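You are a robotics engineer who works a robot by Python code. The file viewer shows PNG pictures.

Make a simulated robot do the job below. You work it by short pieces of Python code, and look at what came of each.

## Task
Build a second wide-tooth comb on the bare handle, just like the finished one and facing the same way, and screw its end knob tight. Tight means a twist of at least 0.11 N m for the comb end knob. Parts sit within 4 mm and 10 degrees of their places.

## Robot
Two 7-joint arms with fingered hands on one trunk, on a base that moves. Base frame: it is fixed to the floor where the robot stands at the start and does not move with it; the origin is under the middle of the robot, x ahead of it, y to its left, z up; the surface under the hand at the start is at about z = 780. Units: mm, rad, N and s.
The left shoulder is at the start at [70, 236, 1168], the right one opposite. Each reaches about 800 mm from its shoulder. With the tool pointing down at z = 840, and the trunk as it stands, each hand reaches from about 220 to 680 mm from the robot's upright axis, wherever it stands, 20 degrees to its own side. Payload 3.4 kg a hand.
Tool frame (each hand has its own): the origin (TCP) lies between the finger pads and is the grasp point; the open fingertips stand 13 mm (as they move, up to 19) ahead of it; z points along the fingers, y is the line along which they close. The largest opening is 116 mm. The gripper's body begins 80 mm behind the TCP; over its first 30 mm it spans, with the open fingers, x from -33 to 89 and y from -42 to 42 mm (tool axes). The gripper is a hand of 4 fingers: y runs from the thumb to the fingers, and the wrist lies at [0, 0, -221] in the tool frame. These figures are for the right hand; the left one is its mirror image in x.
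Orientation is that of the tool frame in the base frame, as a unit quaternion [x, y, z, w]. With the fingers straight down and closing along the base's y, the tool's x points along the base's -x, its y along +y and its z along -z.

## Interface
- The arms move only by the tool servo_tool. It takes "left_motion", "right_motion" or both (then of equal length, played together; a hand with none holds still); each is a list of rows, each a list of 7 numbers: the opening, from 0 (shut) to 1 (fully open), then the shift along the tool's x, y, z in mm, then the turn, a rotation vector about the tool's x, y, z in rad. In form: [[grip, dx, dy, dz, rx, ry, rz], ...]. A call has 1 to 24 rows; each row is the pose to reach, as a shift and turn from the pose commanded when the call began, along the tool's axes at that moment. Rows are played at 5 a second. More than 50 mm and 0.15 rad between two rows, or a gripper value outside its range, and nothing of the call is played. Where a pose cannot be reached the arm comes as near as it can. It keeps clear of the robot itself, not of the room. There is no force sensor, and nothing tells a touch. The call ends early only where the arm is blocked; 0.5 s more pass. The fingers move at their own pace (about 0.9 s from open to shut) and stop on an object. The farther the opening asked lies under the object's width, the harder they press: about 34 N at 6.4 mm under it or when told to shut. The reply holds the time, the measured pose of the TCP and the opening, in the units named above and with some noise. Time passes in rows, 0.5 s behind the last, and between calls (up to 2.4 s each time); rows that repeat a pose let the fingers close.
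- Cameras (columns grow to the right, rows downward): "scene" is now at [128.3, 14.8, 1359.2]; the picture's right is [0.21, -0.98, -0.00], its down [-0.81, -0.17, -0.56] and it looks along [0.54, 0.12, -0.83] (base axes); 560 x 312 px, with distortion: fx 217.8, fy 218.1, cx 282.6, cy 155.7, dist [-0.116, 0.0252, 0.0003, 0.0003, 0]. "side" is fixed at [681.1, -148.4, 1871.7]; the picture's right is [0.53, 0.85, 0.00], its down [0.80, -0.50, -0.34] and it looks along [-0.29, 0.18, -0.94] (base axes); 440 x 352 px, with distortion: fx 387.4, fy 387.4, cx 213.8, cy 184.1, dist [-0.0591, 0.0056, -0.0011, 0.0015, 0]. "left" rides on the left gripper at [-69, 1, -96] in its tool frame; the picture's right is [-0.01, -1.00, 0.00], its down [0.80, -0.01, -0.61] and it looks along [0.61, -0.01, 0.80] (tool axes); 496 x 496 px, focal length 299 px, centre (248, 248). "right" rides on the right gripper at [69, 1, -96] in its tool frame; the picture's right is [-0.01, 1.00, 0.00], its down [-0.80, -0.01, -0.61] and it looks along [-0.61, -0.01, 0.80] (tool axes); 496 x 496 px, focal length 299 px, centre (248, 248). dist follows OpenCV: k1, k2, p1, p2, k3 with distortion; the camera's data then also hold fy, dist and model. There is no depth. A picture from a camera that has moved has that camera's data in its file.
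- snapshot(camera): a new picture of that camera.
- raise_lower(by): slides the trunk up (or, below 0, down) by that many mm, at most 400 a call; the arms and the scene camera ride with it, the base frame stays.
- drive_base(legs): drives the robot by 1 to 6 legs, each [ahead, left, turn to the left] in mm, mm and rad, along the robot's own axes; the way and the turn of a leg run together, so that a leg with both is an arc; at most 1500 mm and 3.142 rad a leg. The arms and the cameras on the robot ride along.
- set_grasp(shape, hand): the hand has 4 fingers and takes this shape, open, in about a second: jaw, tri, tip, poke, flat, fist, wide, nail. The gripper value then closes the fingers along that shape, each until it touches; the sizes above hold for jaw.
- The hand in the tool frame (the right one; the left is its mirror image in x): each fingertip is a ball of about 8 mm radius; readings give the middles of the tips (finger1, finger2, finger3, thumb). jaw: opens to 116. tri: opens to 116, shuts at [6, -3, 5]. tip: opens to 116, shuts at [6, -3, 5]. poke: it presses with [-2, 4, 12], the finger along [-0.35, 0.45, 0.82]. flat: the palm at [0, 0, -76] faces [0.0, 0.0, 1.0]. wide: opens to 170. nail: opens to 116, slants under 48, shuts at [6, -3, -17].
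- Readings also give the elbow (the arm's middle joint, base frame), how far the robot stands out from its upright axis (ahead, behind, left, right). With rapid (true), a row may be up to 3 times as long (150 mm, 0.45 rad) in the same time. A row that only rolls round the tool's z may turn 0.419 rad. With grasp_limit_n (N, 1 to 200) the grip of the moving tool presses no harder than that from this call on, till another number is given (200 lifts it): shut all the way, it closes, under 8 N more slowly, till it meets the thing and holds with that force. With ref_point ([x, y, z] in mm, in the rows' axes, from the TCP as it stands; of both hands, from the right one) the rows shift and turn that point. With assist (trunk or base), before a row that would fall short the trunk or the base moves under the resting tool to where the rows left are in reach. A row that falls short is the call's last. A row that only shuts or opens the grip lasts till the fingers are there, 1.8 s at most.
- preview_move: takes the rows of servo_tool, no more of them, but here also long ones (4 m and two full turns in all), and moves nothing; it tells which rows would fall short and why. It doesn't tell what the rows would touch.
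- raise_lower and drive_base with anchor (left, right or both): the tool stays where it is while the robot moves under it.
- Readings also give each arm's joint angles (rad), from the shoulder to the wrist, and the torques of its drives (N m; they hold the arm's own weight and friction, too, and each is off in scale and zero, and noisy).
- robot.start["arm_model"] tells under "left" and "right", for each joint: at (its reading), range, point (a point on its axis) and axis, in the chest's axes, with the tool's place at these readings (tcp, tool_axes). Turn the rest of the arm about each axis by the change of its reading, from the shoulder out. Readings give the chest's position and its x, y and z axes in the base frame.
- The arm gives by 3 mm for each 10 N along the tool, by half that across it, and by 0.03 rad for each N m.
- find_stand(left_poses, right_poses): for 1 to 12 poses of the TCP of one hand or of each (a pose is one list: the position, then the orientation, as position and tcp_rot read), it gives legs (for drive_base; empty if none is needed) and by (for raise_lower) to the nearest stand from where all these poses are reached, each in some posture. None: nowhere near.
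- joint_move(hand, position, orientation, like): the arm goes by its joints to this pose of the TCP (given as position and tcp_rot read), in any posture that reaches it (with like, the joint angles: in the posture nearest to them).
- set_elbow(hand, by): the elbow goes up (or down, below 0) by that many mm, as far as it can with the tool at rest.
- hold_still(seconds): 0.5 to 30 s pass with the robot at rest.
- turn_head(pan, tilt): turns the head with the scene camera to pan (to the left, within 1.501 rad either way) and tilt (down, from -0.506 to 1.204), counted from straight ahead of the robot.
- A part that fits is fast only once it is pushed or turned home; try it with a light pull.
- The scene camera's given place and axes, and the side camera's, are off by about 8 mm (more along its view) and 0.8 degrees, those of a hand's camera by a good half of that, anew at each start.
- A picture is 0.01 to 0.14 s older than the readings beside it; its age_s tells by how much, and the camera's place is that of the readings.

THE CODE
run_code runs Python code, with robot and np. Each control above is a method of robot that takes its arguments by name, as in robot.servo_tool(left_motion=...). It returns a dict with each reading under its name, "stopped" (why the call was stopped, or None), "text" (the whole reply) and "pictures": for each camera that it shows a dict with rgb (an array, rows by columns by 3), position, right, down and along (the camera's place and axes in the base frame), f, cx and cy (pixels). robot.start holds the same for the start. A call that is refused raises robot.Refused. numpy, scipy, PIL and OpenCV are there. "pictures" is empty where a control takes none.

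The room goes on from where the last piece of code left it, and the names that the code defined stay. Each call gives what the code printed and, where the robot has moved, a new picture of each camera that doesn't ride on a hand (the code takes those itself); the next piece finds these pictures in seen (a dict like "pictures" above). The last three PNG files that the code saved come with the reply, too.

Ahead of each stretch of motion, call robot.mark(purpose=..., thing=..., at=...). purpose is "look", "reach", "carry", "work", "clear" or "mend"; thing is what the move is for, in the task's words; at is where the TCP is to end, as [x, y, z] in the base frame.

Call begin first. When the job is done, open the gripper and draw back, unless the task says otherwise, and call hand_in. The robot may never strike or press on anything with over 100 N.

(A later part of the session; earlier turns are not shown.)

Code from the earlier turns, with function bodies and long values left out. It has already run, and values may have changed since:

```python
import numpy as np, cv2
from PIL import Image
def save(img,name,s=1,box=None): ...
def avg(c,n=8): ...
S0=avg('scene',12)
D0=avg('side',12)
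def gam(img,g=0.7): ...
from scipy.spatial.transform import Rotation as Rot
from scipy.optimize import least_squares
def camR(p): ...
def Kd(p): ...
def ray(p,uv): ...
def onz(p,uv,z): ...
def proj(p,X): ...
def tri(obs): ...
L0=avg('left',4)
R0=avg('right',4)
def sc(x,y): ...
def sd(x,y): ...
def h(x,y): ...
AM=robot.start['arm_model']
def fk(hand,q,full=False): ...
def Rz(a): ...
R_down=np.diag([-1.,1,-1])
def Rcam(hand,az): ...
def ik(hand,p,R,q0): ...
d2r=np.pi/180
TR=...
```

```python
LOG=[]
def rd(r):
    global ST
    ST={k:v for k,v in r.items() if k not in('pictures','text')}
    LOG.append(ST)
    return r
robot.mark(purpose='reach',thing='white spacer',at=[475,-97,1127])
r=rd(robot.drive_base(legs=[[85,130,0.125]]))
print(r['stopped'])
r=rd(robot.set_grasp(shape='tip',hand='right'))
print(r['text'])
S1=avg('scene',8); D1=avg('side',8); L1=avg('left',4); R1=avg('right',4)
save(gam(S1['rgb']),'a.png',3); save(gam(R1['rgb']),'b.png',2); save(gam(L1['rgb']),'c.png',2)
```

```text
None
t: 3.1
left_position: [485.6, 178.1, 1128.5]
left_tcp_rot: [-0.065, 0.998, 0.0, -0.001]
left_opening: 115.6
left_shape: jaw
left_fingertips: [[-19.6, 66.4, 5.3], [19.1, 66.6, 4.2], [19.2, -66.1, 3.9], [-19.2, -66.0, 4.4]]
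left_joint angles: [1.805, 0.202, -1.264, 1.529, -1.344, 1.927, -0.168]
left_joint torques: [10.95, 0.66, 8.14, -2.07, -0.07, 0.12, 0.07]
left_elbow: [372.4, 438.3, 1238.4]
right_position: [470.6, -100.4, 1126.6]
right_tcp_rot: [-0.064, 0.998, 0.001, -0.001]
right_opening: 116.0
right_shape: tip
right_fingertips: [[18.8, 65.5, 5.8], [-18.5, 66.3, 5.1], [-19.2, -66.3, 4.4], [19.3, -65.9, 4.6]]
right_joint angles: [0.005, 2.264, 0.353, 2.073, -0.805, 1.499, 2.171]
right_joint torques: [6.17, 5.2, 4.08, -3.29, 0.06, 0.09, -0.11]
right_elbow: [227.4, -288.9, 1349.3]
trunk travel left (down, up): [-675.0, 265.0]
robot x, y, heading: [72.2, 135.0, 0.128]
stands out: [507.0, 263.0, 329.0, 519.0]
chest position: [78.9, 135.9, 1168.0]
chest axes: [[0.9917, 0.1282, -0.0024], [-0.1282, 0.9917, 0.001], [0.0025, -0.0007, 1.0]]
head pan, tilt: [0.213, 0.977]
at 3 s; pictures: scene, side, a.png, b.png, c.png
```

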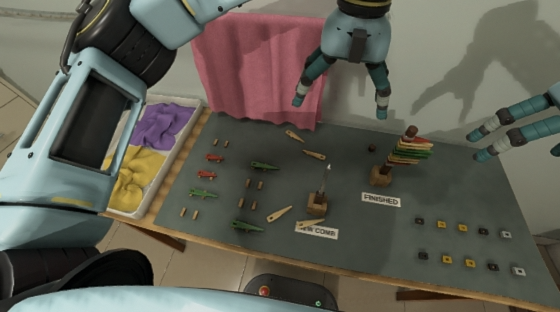

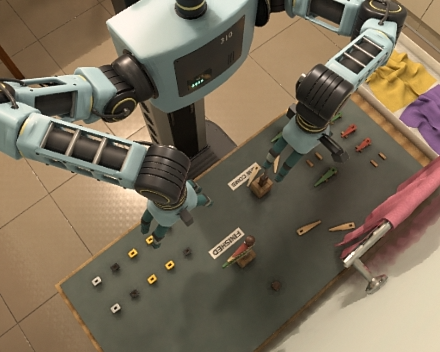

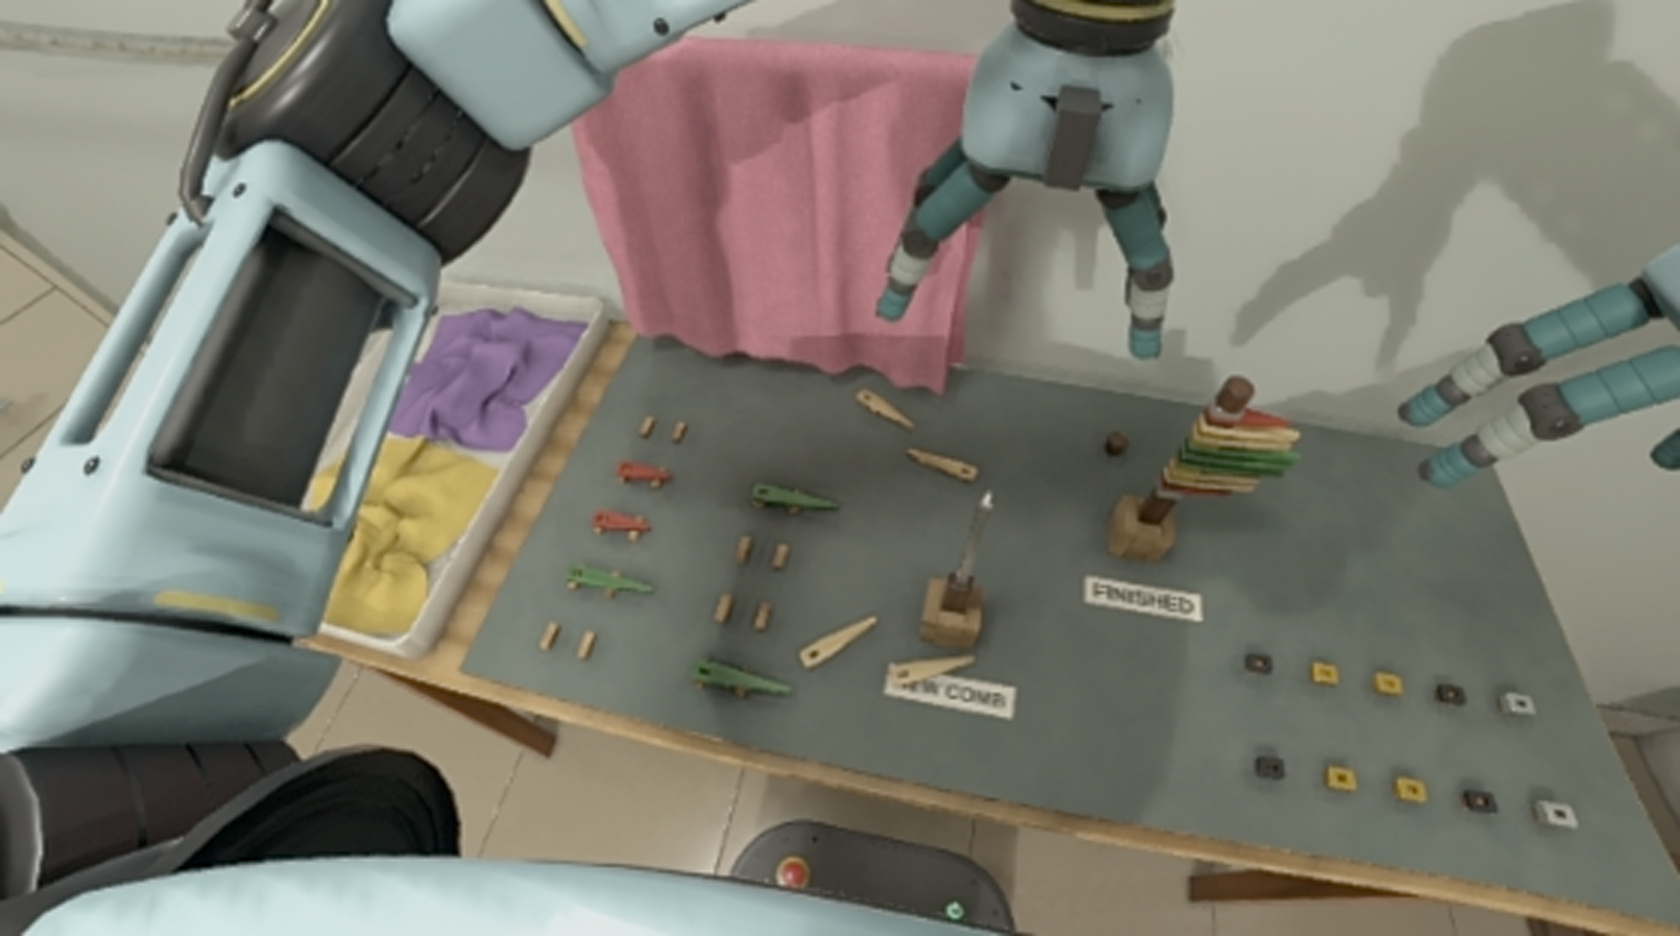

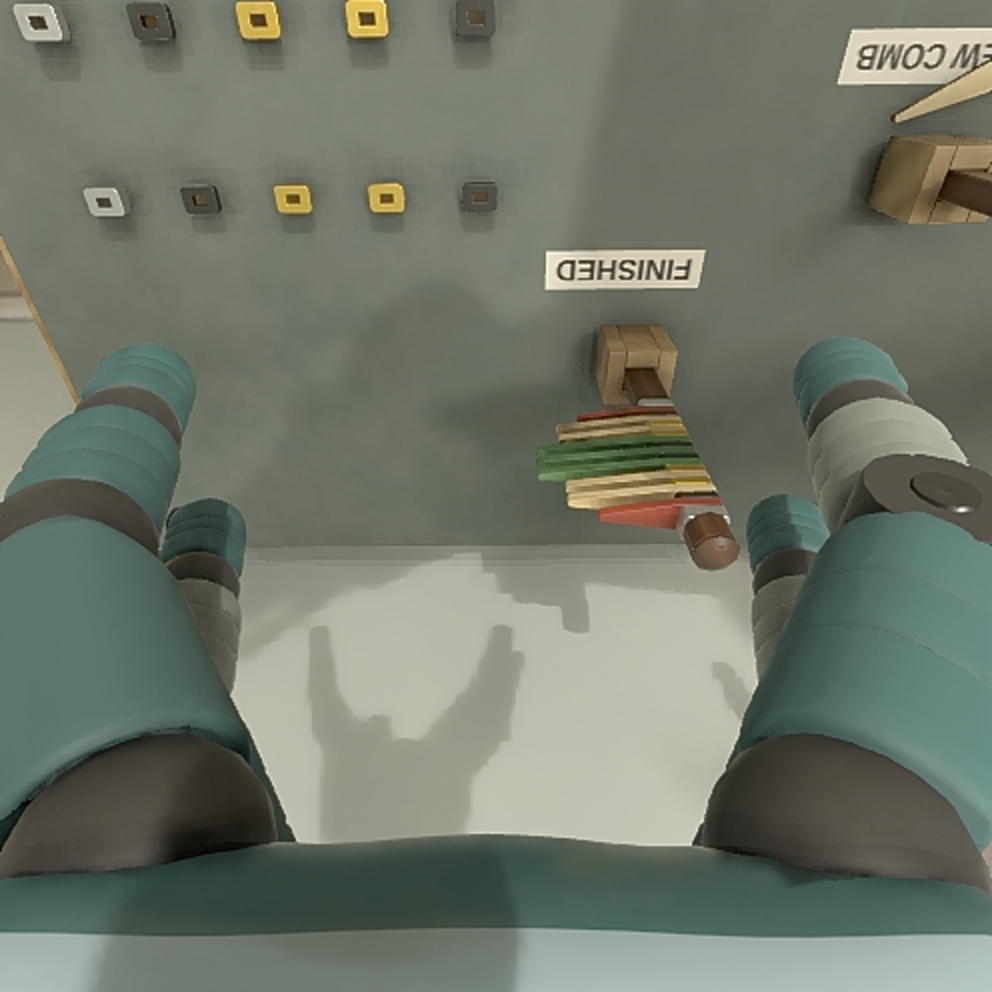

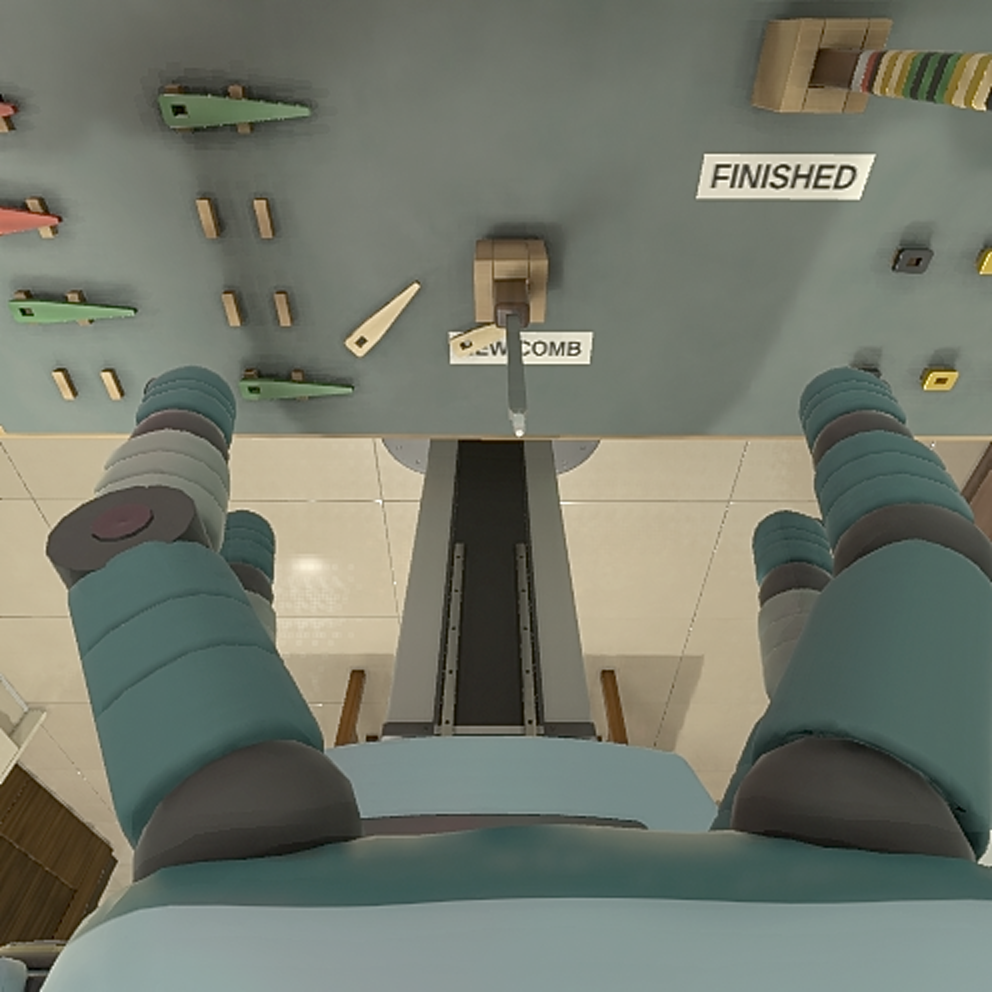

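```python
save(gam(R1['rgb']),'a.png',10,(260,190,380,290)); save(gam(L1['rgb']),'b.png',16,(400,10,496,70)); save(gam(L1['rgb']),'c.png',9,(215,110,305,225))
```

```text
at 3 s; pictures: a.png, b.png, c.png
```

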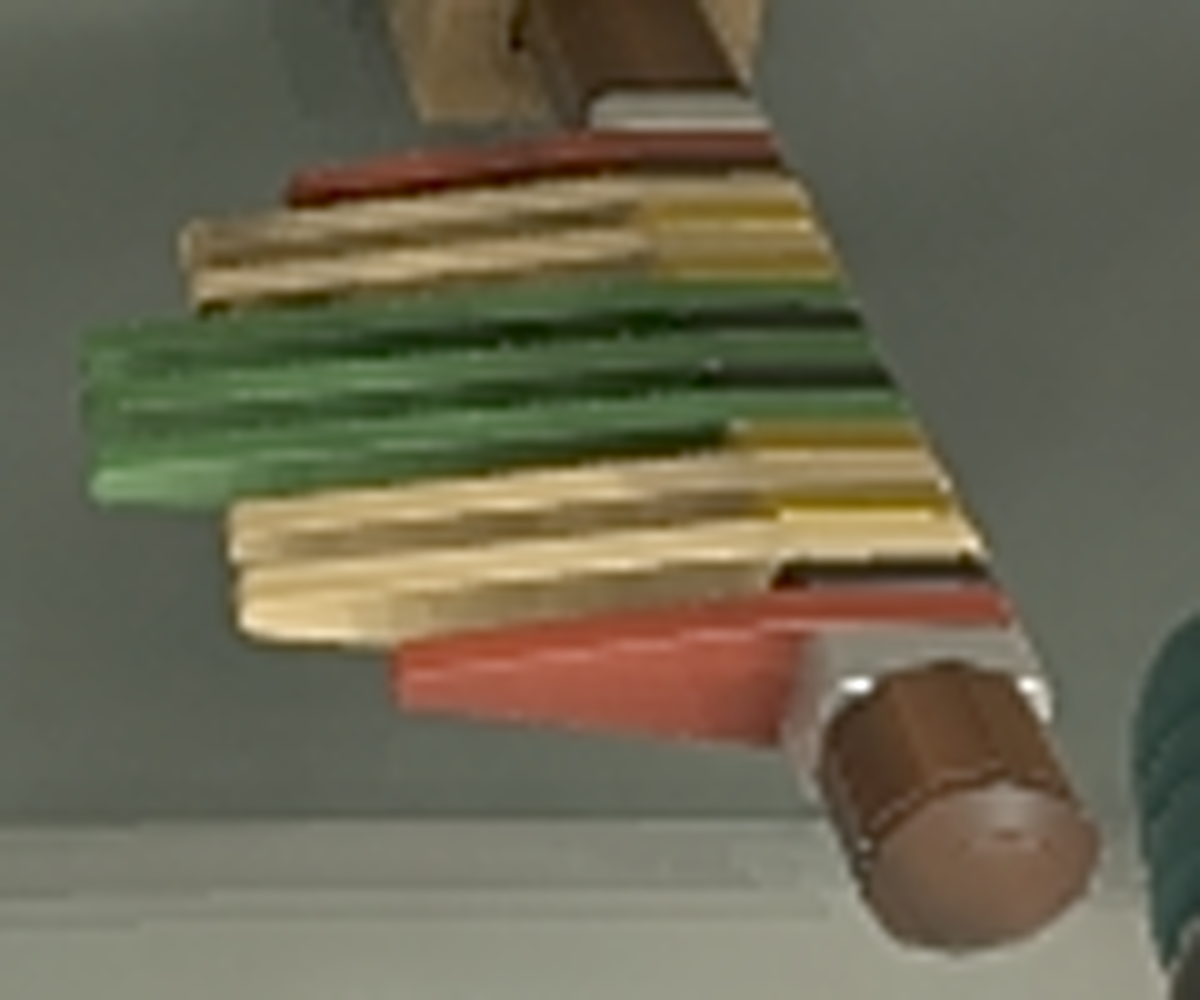

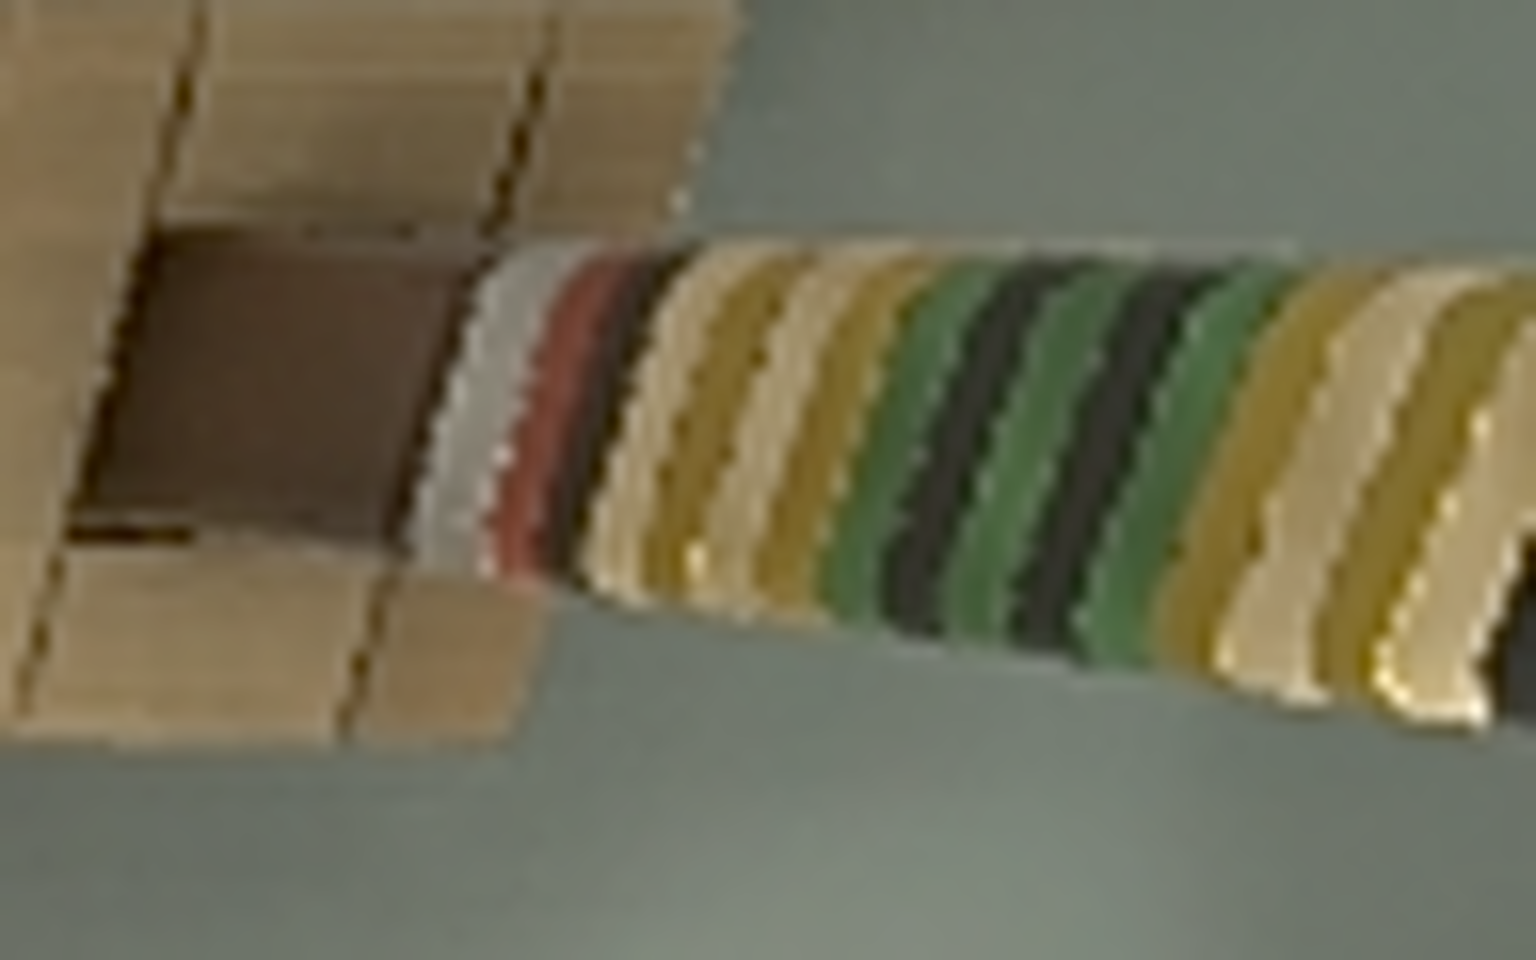

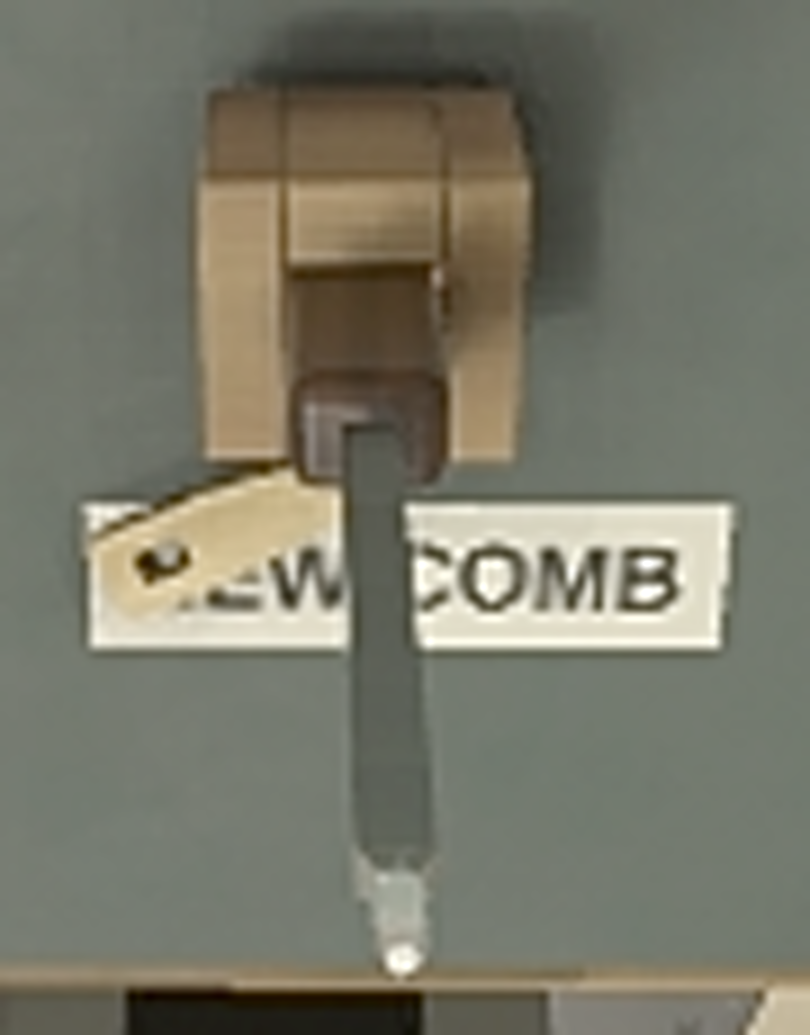

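```python
ORDER=['white','red','black','wood','yellow','wood','yellow','green','black','green','black','green','yellow','wood','yellow','wood','black','red','white']
def poseof(st,hand): return np.array(st[hand+'_position'],float),Rot.from_quat(st[hand+'_tcp_rot']).as_matrix()
def overlay(p,pts,s,box,name,lines=(),g=0.7):
    img=gam(p['rgb'],g)[box[1]:box[3],box[0]:box[2]]
    im=cv2.resize(img,None,fx=s,fy=s,interpolation=cv2.INTER_CUBIC)
    f=lambda X:(proj(p,np.array(X,float).reshape(-1,3))-box[:2]+.5)*s-.5
    if len(pts):
        for u in f(pts): cv2.circle(im,tuple(int(round(v*16)) for v in u),40,(255,0,0),-1,cv2.LINE_AA,4)
    for L in lines:
        cv2.polylines(im,[np.round(f(L)*16).astype(np.int32)],False,(0,255,255),1,cv2.LINE_AA,4)
    if name: Image.fromarray(im).save(name)
    return im
pl,Rl=poseof(ST,'left'); pr,Rr=poseof(ST,'right')
tp=np.array([[-69,0,-96],[69,0,-96],[0,0,0],[0,0,-221],[0,0,-76]]+ST['left_fingertips'],float)
overlay(S1,pl+tp@Rl.T,7,(280,0,410,130),'a.png')
overlay(D1,np.r_[pl+tp@Rl.T,pr+tp@Rr.T],5,(120,80,350,270),'b.png')
pl0,Rl0=poseof(robot.start,'left'); pr0,Rr0=poseof(robot.start,'right')
overlay(D0,np.r_[pl0+tp@Rl0.T,pr0+tp@Rr0.T],5,(0,80,250,260),'c.png')
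```

```text
at 3 s; pictures: a.png, b.png, c.png
```

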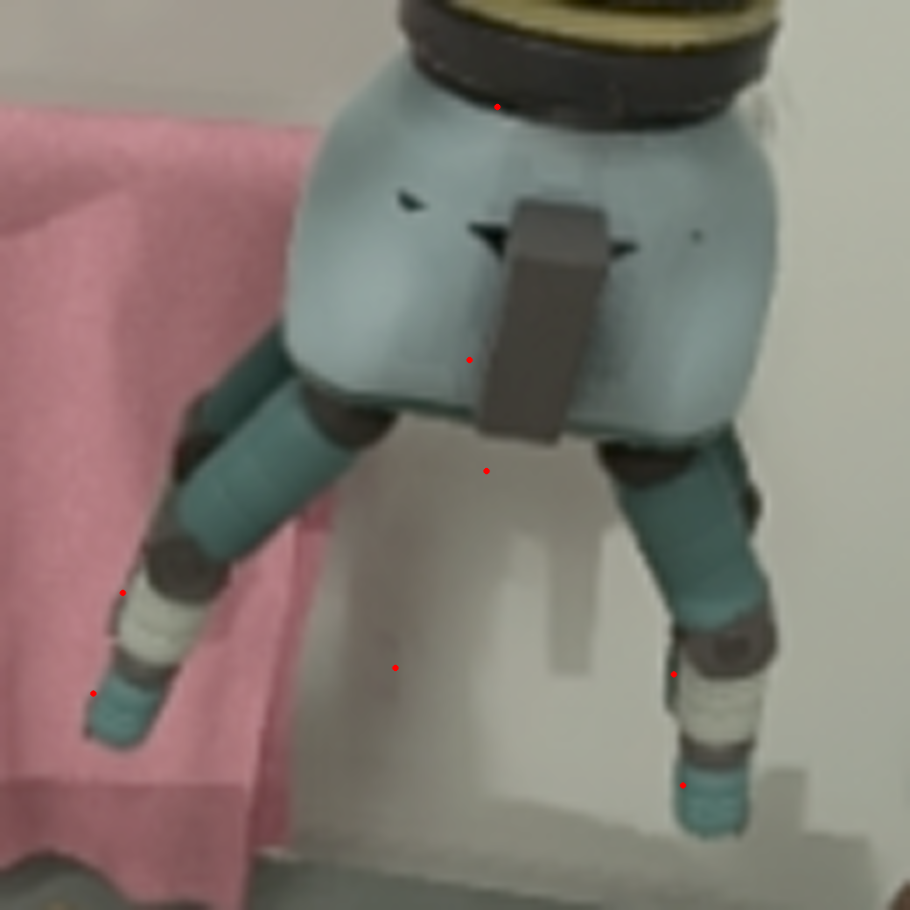

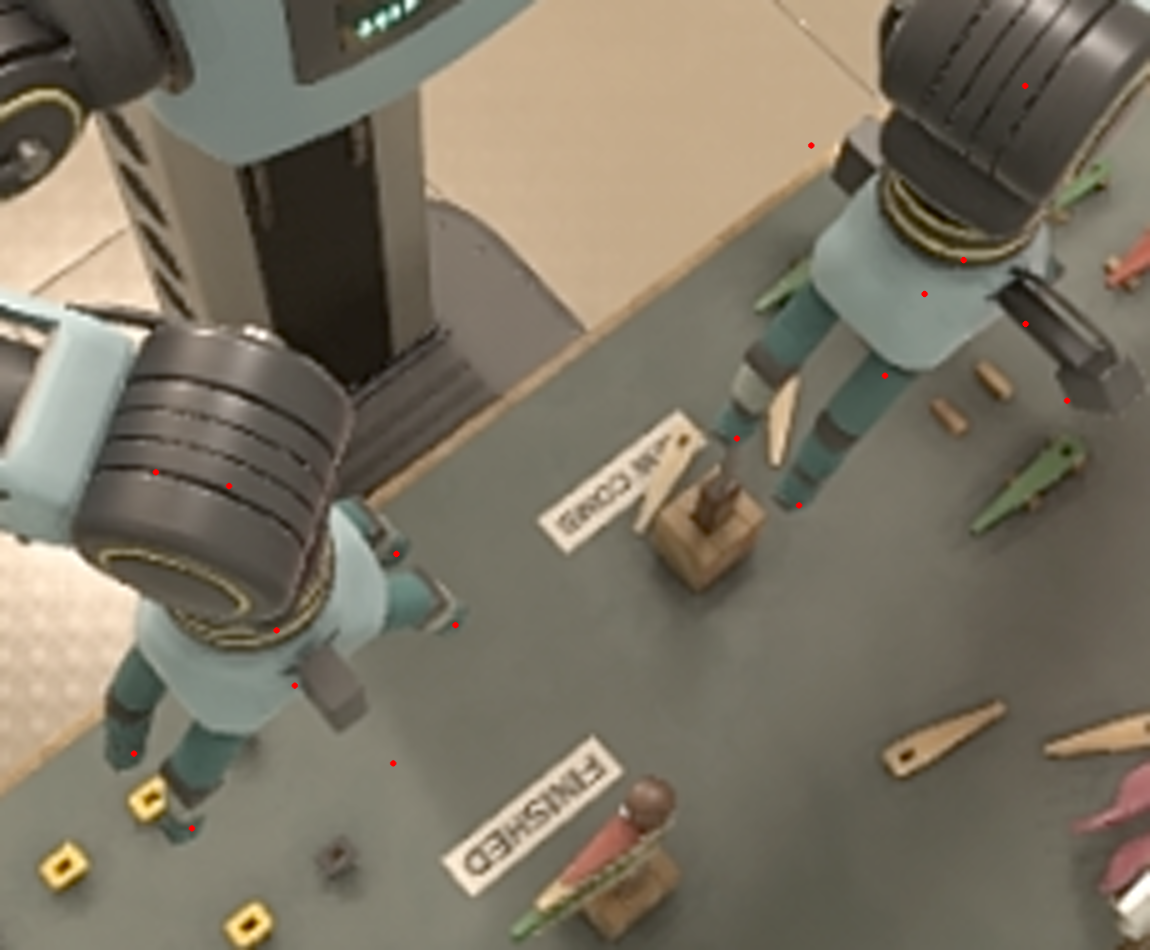

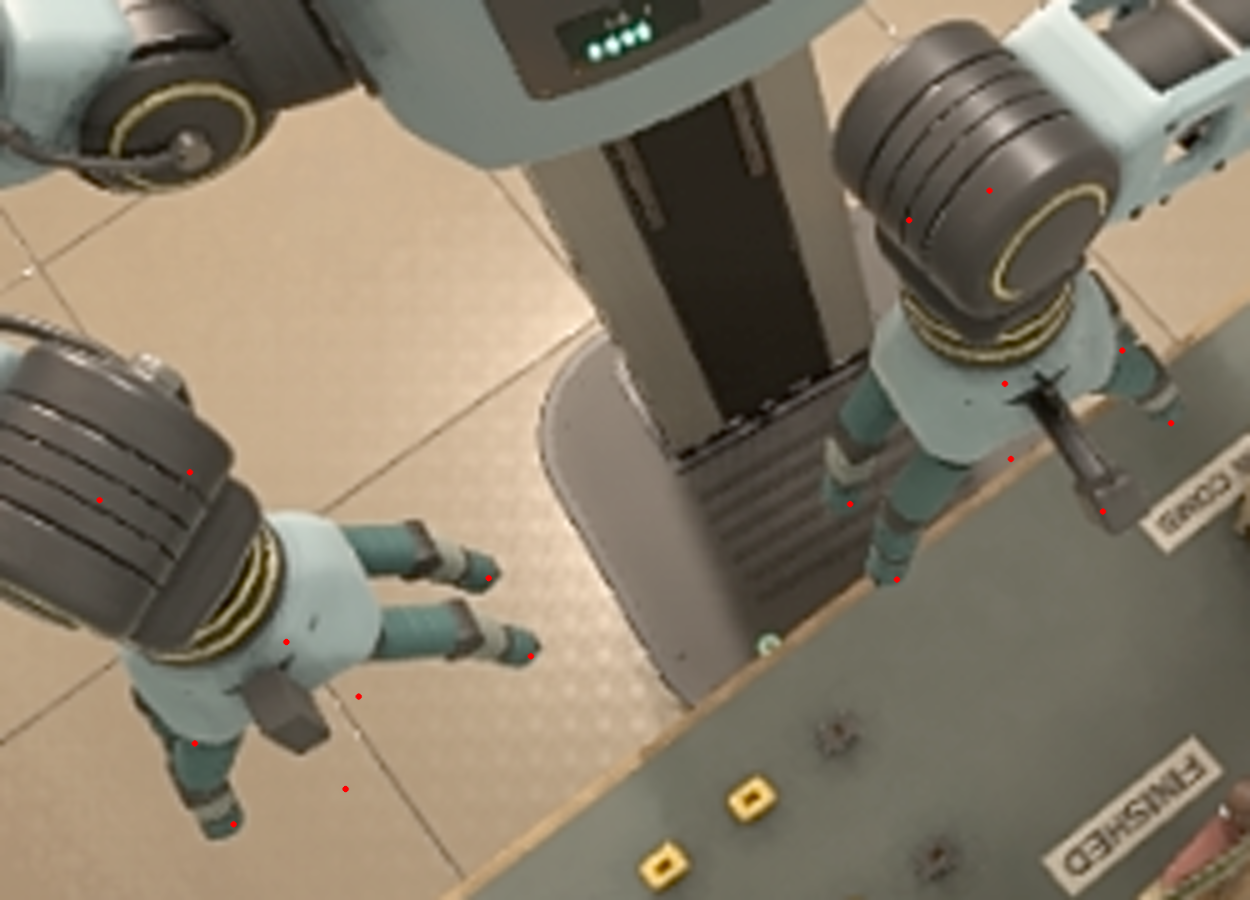

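```python
from scipy.spatial.transform import Slerp
for s in LOG: print(s['left_position'],s['left_tcp_rot'],s['right_position'],s['right_tcp_rot'],s['chest position'])
def relrow(g,p0,R0,p,R):
    return [float(g)]+list(map(float,R0.T@(np.array(p,float)-p0)))+list(map(float,Rot.from_matrix(R0.T@R).as_rotvec()))
print(onz(R1,h(38,21),805),onz(R1,h(105,202),805),tri([(R0,h(390,281)),(R1,h(38,21))]),tri([(R0,h(418,397)),(R1,h(105,202))]))
AZ=7.3*d2r
RR=Rcam('right',AZ-np.pi/2)
rows=[relrow(1,pr,Rr,[415,-360,900],RR),relrow(1,pr,Rr,[415,-360,810],RR),relrow(1,pr,Rr,[415,-300,950],RR),relrow(1,pr,Rr,[420,60,1040],RR),relrow(1,pr,Rr,[425,162,1035],RR),relrow(1,pr,Rr,[425,162,940],RR)]
r=robot.preview_move(right_motion=rows); print(r)
Cb=np.array(ST['chest position']); Cr=np.array(ST['chest axes']).T
q0=np.array(ST['right_joint angles'])
q1,e,mg=ik('right',Cr.T@(np.array([415,-360,900])-Cb),Cr.T@RR,np.array([1.1,1.1,-1.5,1.7,-1.8,1.3,0.]))
print(q1,e,mg)
for s in np.linspace(0,1,7):
    p,R,pts=fk('right',q0+(q1-q0)*s,True); print(Cb+Cr@p,(Cr@R)[:,2],Cb+Cr@pts[3])
```

```text
[484.8, 177.3, 1129.2] [-0.065, 0.998, 0.001, -0.001] [471.5, -101.8, 1128.2] [-0.064, 0.998, 0.002, -0.001] [78.3, 135.0, 1168.7]
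[485.6, 178.1, 1128.5] [-0.065, 0.998, 0.0, -0.001] [470.6, -100.4, 1126.6] [-0.064, 0.998, 0.001, -0.001] [78.9, 135.9, 1168.0]
[ 422.51 -358.38  805.  ] [ 512.17 -346.83  805.  ] (array([ 423.05, -360.34,  802.3 ]), [array([ 0.1, -0.3]), array([-0.2,  0.5])]) (array([ 513.4 , -349.13,  801.33]), [array([ 0.1, -0.2]), array([-0.1,  0.2])])
{'stopped': None, 'text': 'right hand would fall short: row 5, 6 (row 5: the arm would meet the other arm; short by 28.0 mm and 0.0 rad; the last pose is in reach with the trunk moved by 50.0 mm; with assist the robot looks for a place from which the rows are in reach)\nright fingertips at the last pose, as now bent (base frame): [[361.0, 135.0, 936.0], [356.0, 172.0, 936.0], [487.0, 189.0, 936.0], [492.0, 151.0, 936.0]]', 'right hand would fall short': 'row 5, 6 (row 5: the arm would meet the other arm; short by 28.0 mm and 0.0 rad; the last pose is in reach with the trunk moved by 50.0 mm; with assist the robot looks for a place from which the rows are in reach)', 'right fingertips at the last pose, as now bent (base frame)': [[361.0, 135.0, 936.0], [356.0, 172.0, 936.0], [487.0, 189.0, 936.0], [492.0, 151.0, 936.0]], 'pictures': {}}
[ 0.73  2.08 -1.18  1.98 -1.35  1.08 -0.08] 0.016179067276742478 0.48279503715552075
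[ 468.21  -99.66 1127.59] [-0.  0. -1.] [ 227.67 -287.36 1350.63]
[ 485.97 -154.25 1104.63] [ 0.04  0.   -1.  ] [ 210.06 -299.51 1340.87]
[ 491.79 -209.35 1075.69] [ 0.06  0.   -1.  ] [ 193.41 -311.11 1328.35]
[ 486.11 -260.65 1040.06] [ 0.06 -0.   -1.  ] [ 178.06 -321.8  1313.38]
[ 470.22 -304.46  997.99] [ 0.06 -0.01 -1.  ] [ 164.33 -331.31 1296.35]
[ 445.89 -338.06  950.65] [ 0.03 -0.01 -1.  ] [ 152.52 -339.43 1277.77]
[ 414.98 -359.95  900.  ] [-0.  0. -1.] [ 142.82 -346.04 1258.19]
at 3 s; pictures: scene, side
```

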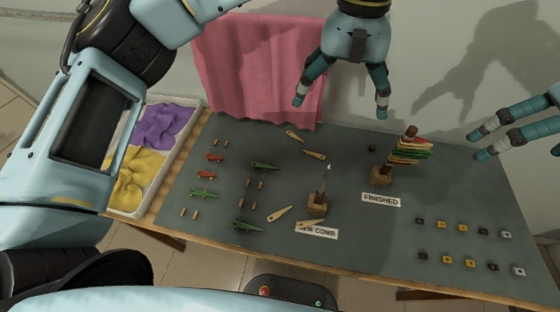

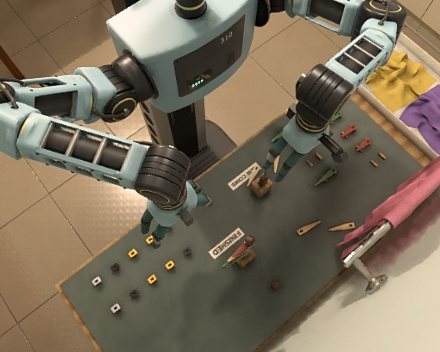

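```python
from scipy.ndimage import gaussian_filter1d
CMD={}; GR={'left':1.0,'right':1.0}
def meanpose(sts,hand):
    return np.mean([s[hand+'_position'] for s in sts],0),Rot.from_quat([s[hand+'_tcp_rot'] for s in sts]).mean().as_matrix()
def path(hand,wps,vmax=42,n=None,rnd=15,wmax=0.135):
    "wps: list of (p,R,grip). gives poses of a smooth, eased path from the commanded pose"
    p0,R0=CMD[hand]; P_=[p0]+[np.array(w[0],float) for w in wps]; Rs=[R0]+[w[1] for w in wps]; G=[GR[hand]]+[w[2] for w in wps]
    seg=[max(np.linalg.norm(P_[i+1]-P_[i]),Rot.from_matrix(Rs[i].T@Rs[i+1]).magnitude()*vmax/wmax,1e-3) for i in range(len(wps))]
    s=np.r_[0,np.cumsum(seg)]; L=s[-1]; M=600; ss=np.linspace(0,L,M)
    X=np.array([np.interp(ss,s,[p[k] for p in P_]) for k in range(3)]).T
    sl=Slerp(s,Rot.from_matrix(np.array(Rs)))
    if len(wps)>1 and rnd>0:
        pad=np.r_[2*X[0]-X[:0:-1],X,2*X[-1]-X[-2::-1]]
        X=gaussian_filter1d(pad,rnd/L*M,axis=0)[M-1:2*M-1]
    def prof(n):
        k=np.arange(n); w=np.minimum(1,np.minimum((k+1)/2.5,(n-k)/3.0)); return np.cumsum(w)/w.sum(),w.max()/w.sum()
    if n is None:
        n=1
        while prof(n)[1]*L>vmax: n+=1
    u=np.clip(prof(n)[0]*L,0,L)
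    return [(np.array([np.interp(t,ss,X[:,k]) for k in range(3)]),sl(t).as_matrix(),float(np.interp(t,s,G))) for t in u]
def play(left=None,right=None,upd=0.4,**kw):
    n=max(len(x) for x in (left,right) if x)
    out=None
    for a in range(0,n,24):
        args={};last={}
        for hand,x in (('left',left),('right',right)):
            if x:
                x=(list(x)+[x[-1]]*(n-len(x)))[a:a+24]
                args[hand+'_motion']=[relrow(g,*CMD[hand],p,R) for p,R,g in x]; last[hand]=x[-1]
        out=rd(robot.servo_tool(**args,**kw))
        for hand,(p,R,g) in last.items():
            CMD[hand]=(np.array(p,float),R); GR[hand]=g
            pm,Rm=poseof(ST,hand); e=pm-p; er=Rot.from_matrix(Rm@R.T).as_rotvec()
            print(hand,'at',pm,'err',e,'mrad',np.round(er*1000),'open',ST[hand+'_opening'])
            if out['stopped'] is None and upd: CMD[hand]=(p+upd*e,Rot.from_rotvec(er*upd).as_matrix()@R)
        if out['stopped'] or 'short' in out['text']:
            print('STOPPED',out['text']); break
    return out
def both(lw,rw,**kw):
    n=max(len(path('left',lw)),len(path('right',rw)))
    return play(path('left',lw,n=n),path('right',rw,n=n),**kw)
VIEWS=[]
def look(c,n=4):
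    p=avg(c,n); p['st']=ST; p['cam']=c; VIEWS.append(p); return p
for p,c,st in [(S0,'scene',robot.start),(D0,'side',robot.start),(L0,'left',robot.start),(R0,'right',robot.start),(S1,'scene',ST),(D1,'side',ST),(L1,'left',ST),(R1,'right',ST)]:
    p['cam']=c; p['st']={k:v for k,v in st.items() if k not in('pictures','text','arm_model')}; VIEWS.append(p)
robot.mark(purpose='reach',thing='white spacer and red tooth',at=[423,-362,900])
rd(robot.set_grasp(shape='tip',hand='left'))
for hd in ('left','right'): CMD[hd]=meanpose(LOG[-3:],hd)
RL=Rcam('left',AZ+np.pi/2)
r=both([([422,505,900],RL,0.4)],[([423,-364,900],RR,0.4)])
print(r['text'])
L2=look('left');R2=look('right');S2=look('scene');D2=look('side')
save(gam(R2['rgb']),'a.png',2); save(gam(L2['rgb']),'b.png',2)
```

```text
left at [420.3 507.  900.4] err [-1.7  2.   0.4] mrad [ 3.  3. -6.] open 45.8
right at [ 422.2 -363.3  901.3] err [-0.8  0.7  1.3] mrad [ 0. -3. -0.] open 45.8
t: 7.9
left_position: [420.3, 507.0, 900.4]
left_tcp_rot: [0.749, -0.663, -0.002, 0.0]
left_opening: 45.8
left_shape: tip
left_fingertips: [[-18.3, 31.2, 5.5], [19.7, 31.3, 5.2], [19.1, -31.7, 3.8], [-19.0, -31.2, 5.4]]
left_joint angles: [1.567, 1.401, -1.714, 2.121, -1.649, 1.449, 0.719]
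left_joint torques: [6.85, -0.72, 7.88, -0.8, -0.19, 0.1, 0.07]
left_elbow: [152.7, 652.1, 1159.1]
right_position: [422.2, -363.3, 901.3]
right_tcp_rot: [0.751, -0.661, 0.001, -0.001]
right_opening: 45.8
right_shape: tip
right_fingertips: [[19.2, 30.6, 5.4], [-19.8, 31.2, 5.2], [-19.2, -31.5, 5.1], [18.8, -31.1, 5.5]]
right_joint angles: [0.707, 2.07, -1.154, 1.955, -1.335, 1.091, -0.084]
right_joint torques: [2.67, 8.49, 5.27, -0.73, 0.11, 0.03, -0.06]
right_elbow: [147.3, -347.3, 1255.7]
left joints allow a turn about the tool's z of: [3.665, -2.269]
right joints allow a turn about the tool's z of: [3.142, -2.793]
trunk travel left (down, up): [-675.0, 265.0]
robot x, y, heading: [72.2, 135.0, 0.128]
stands out: [453.0, 263.0, 566.0, 636.0]
chest position: [78.4, 135.9, 1165.8]
chest axes: [[0.9917, 0.1282, -0.0014], [-0.1282, 0.9917, 0.0004], [0.0014, -0.0002, 1.0]]
head pan, tilt: [0.213, 0.977]
at 8 s; pictures: scene, side, a.png, b.png
```

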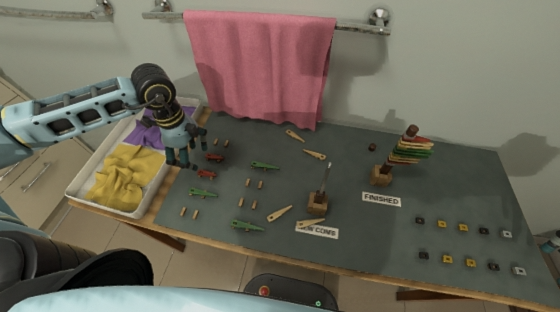

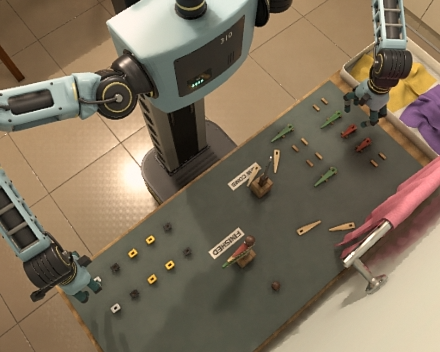

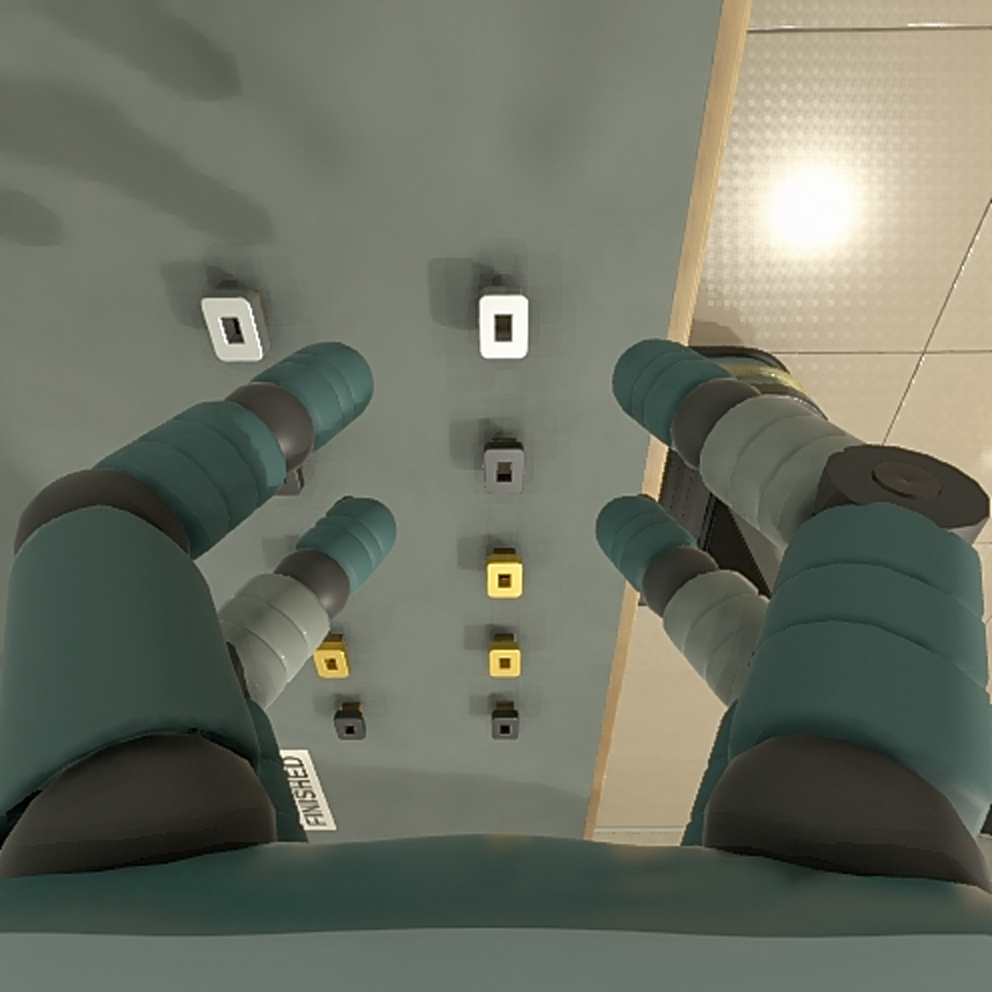

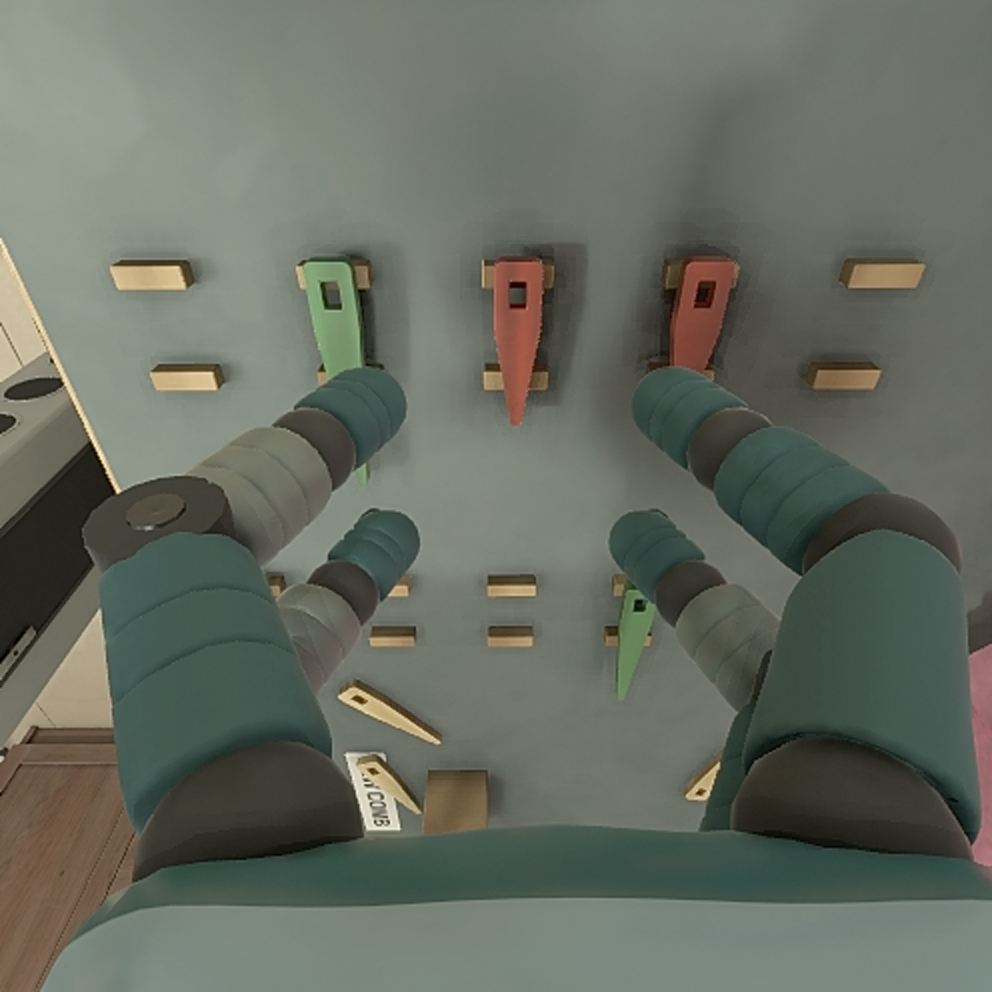

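```python
def tips_world(p):
    hd=p['cam']; pp,R=poseof(p['st'],hd); return pp+np.array(p['st'][hd+'_fingertips'])@R.T
overlay(R2,tips_world(R2),6,(90,130,350,310),'a.png',g=0.9)
overlay(L2,tips_world(L2),6,(135,115,385,295),'b.png',g=0.8)
```

```text
at 8 s; pictures: a.png, b.png
```

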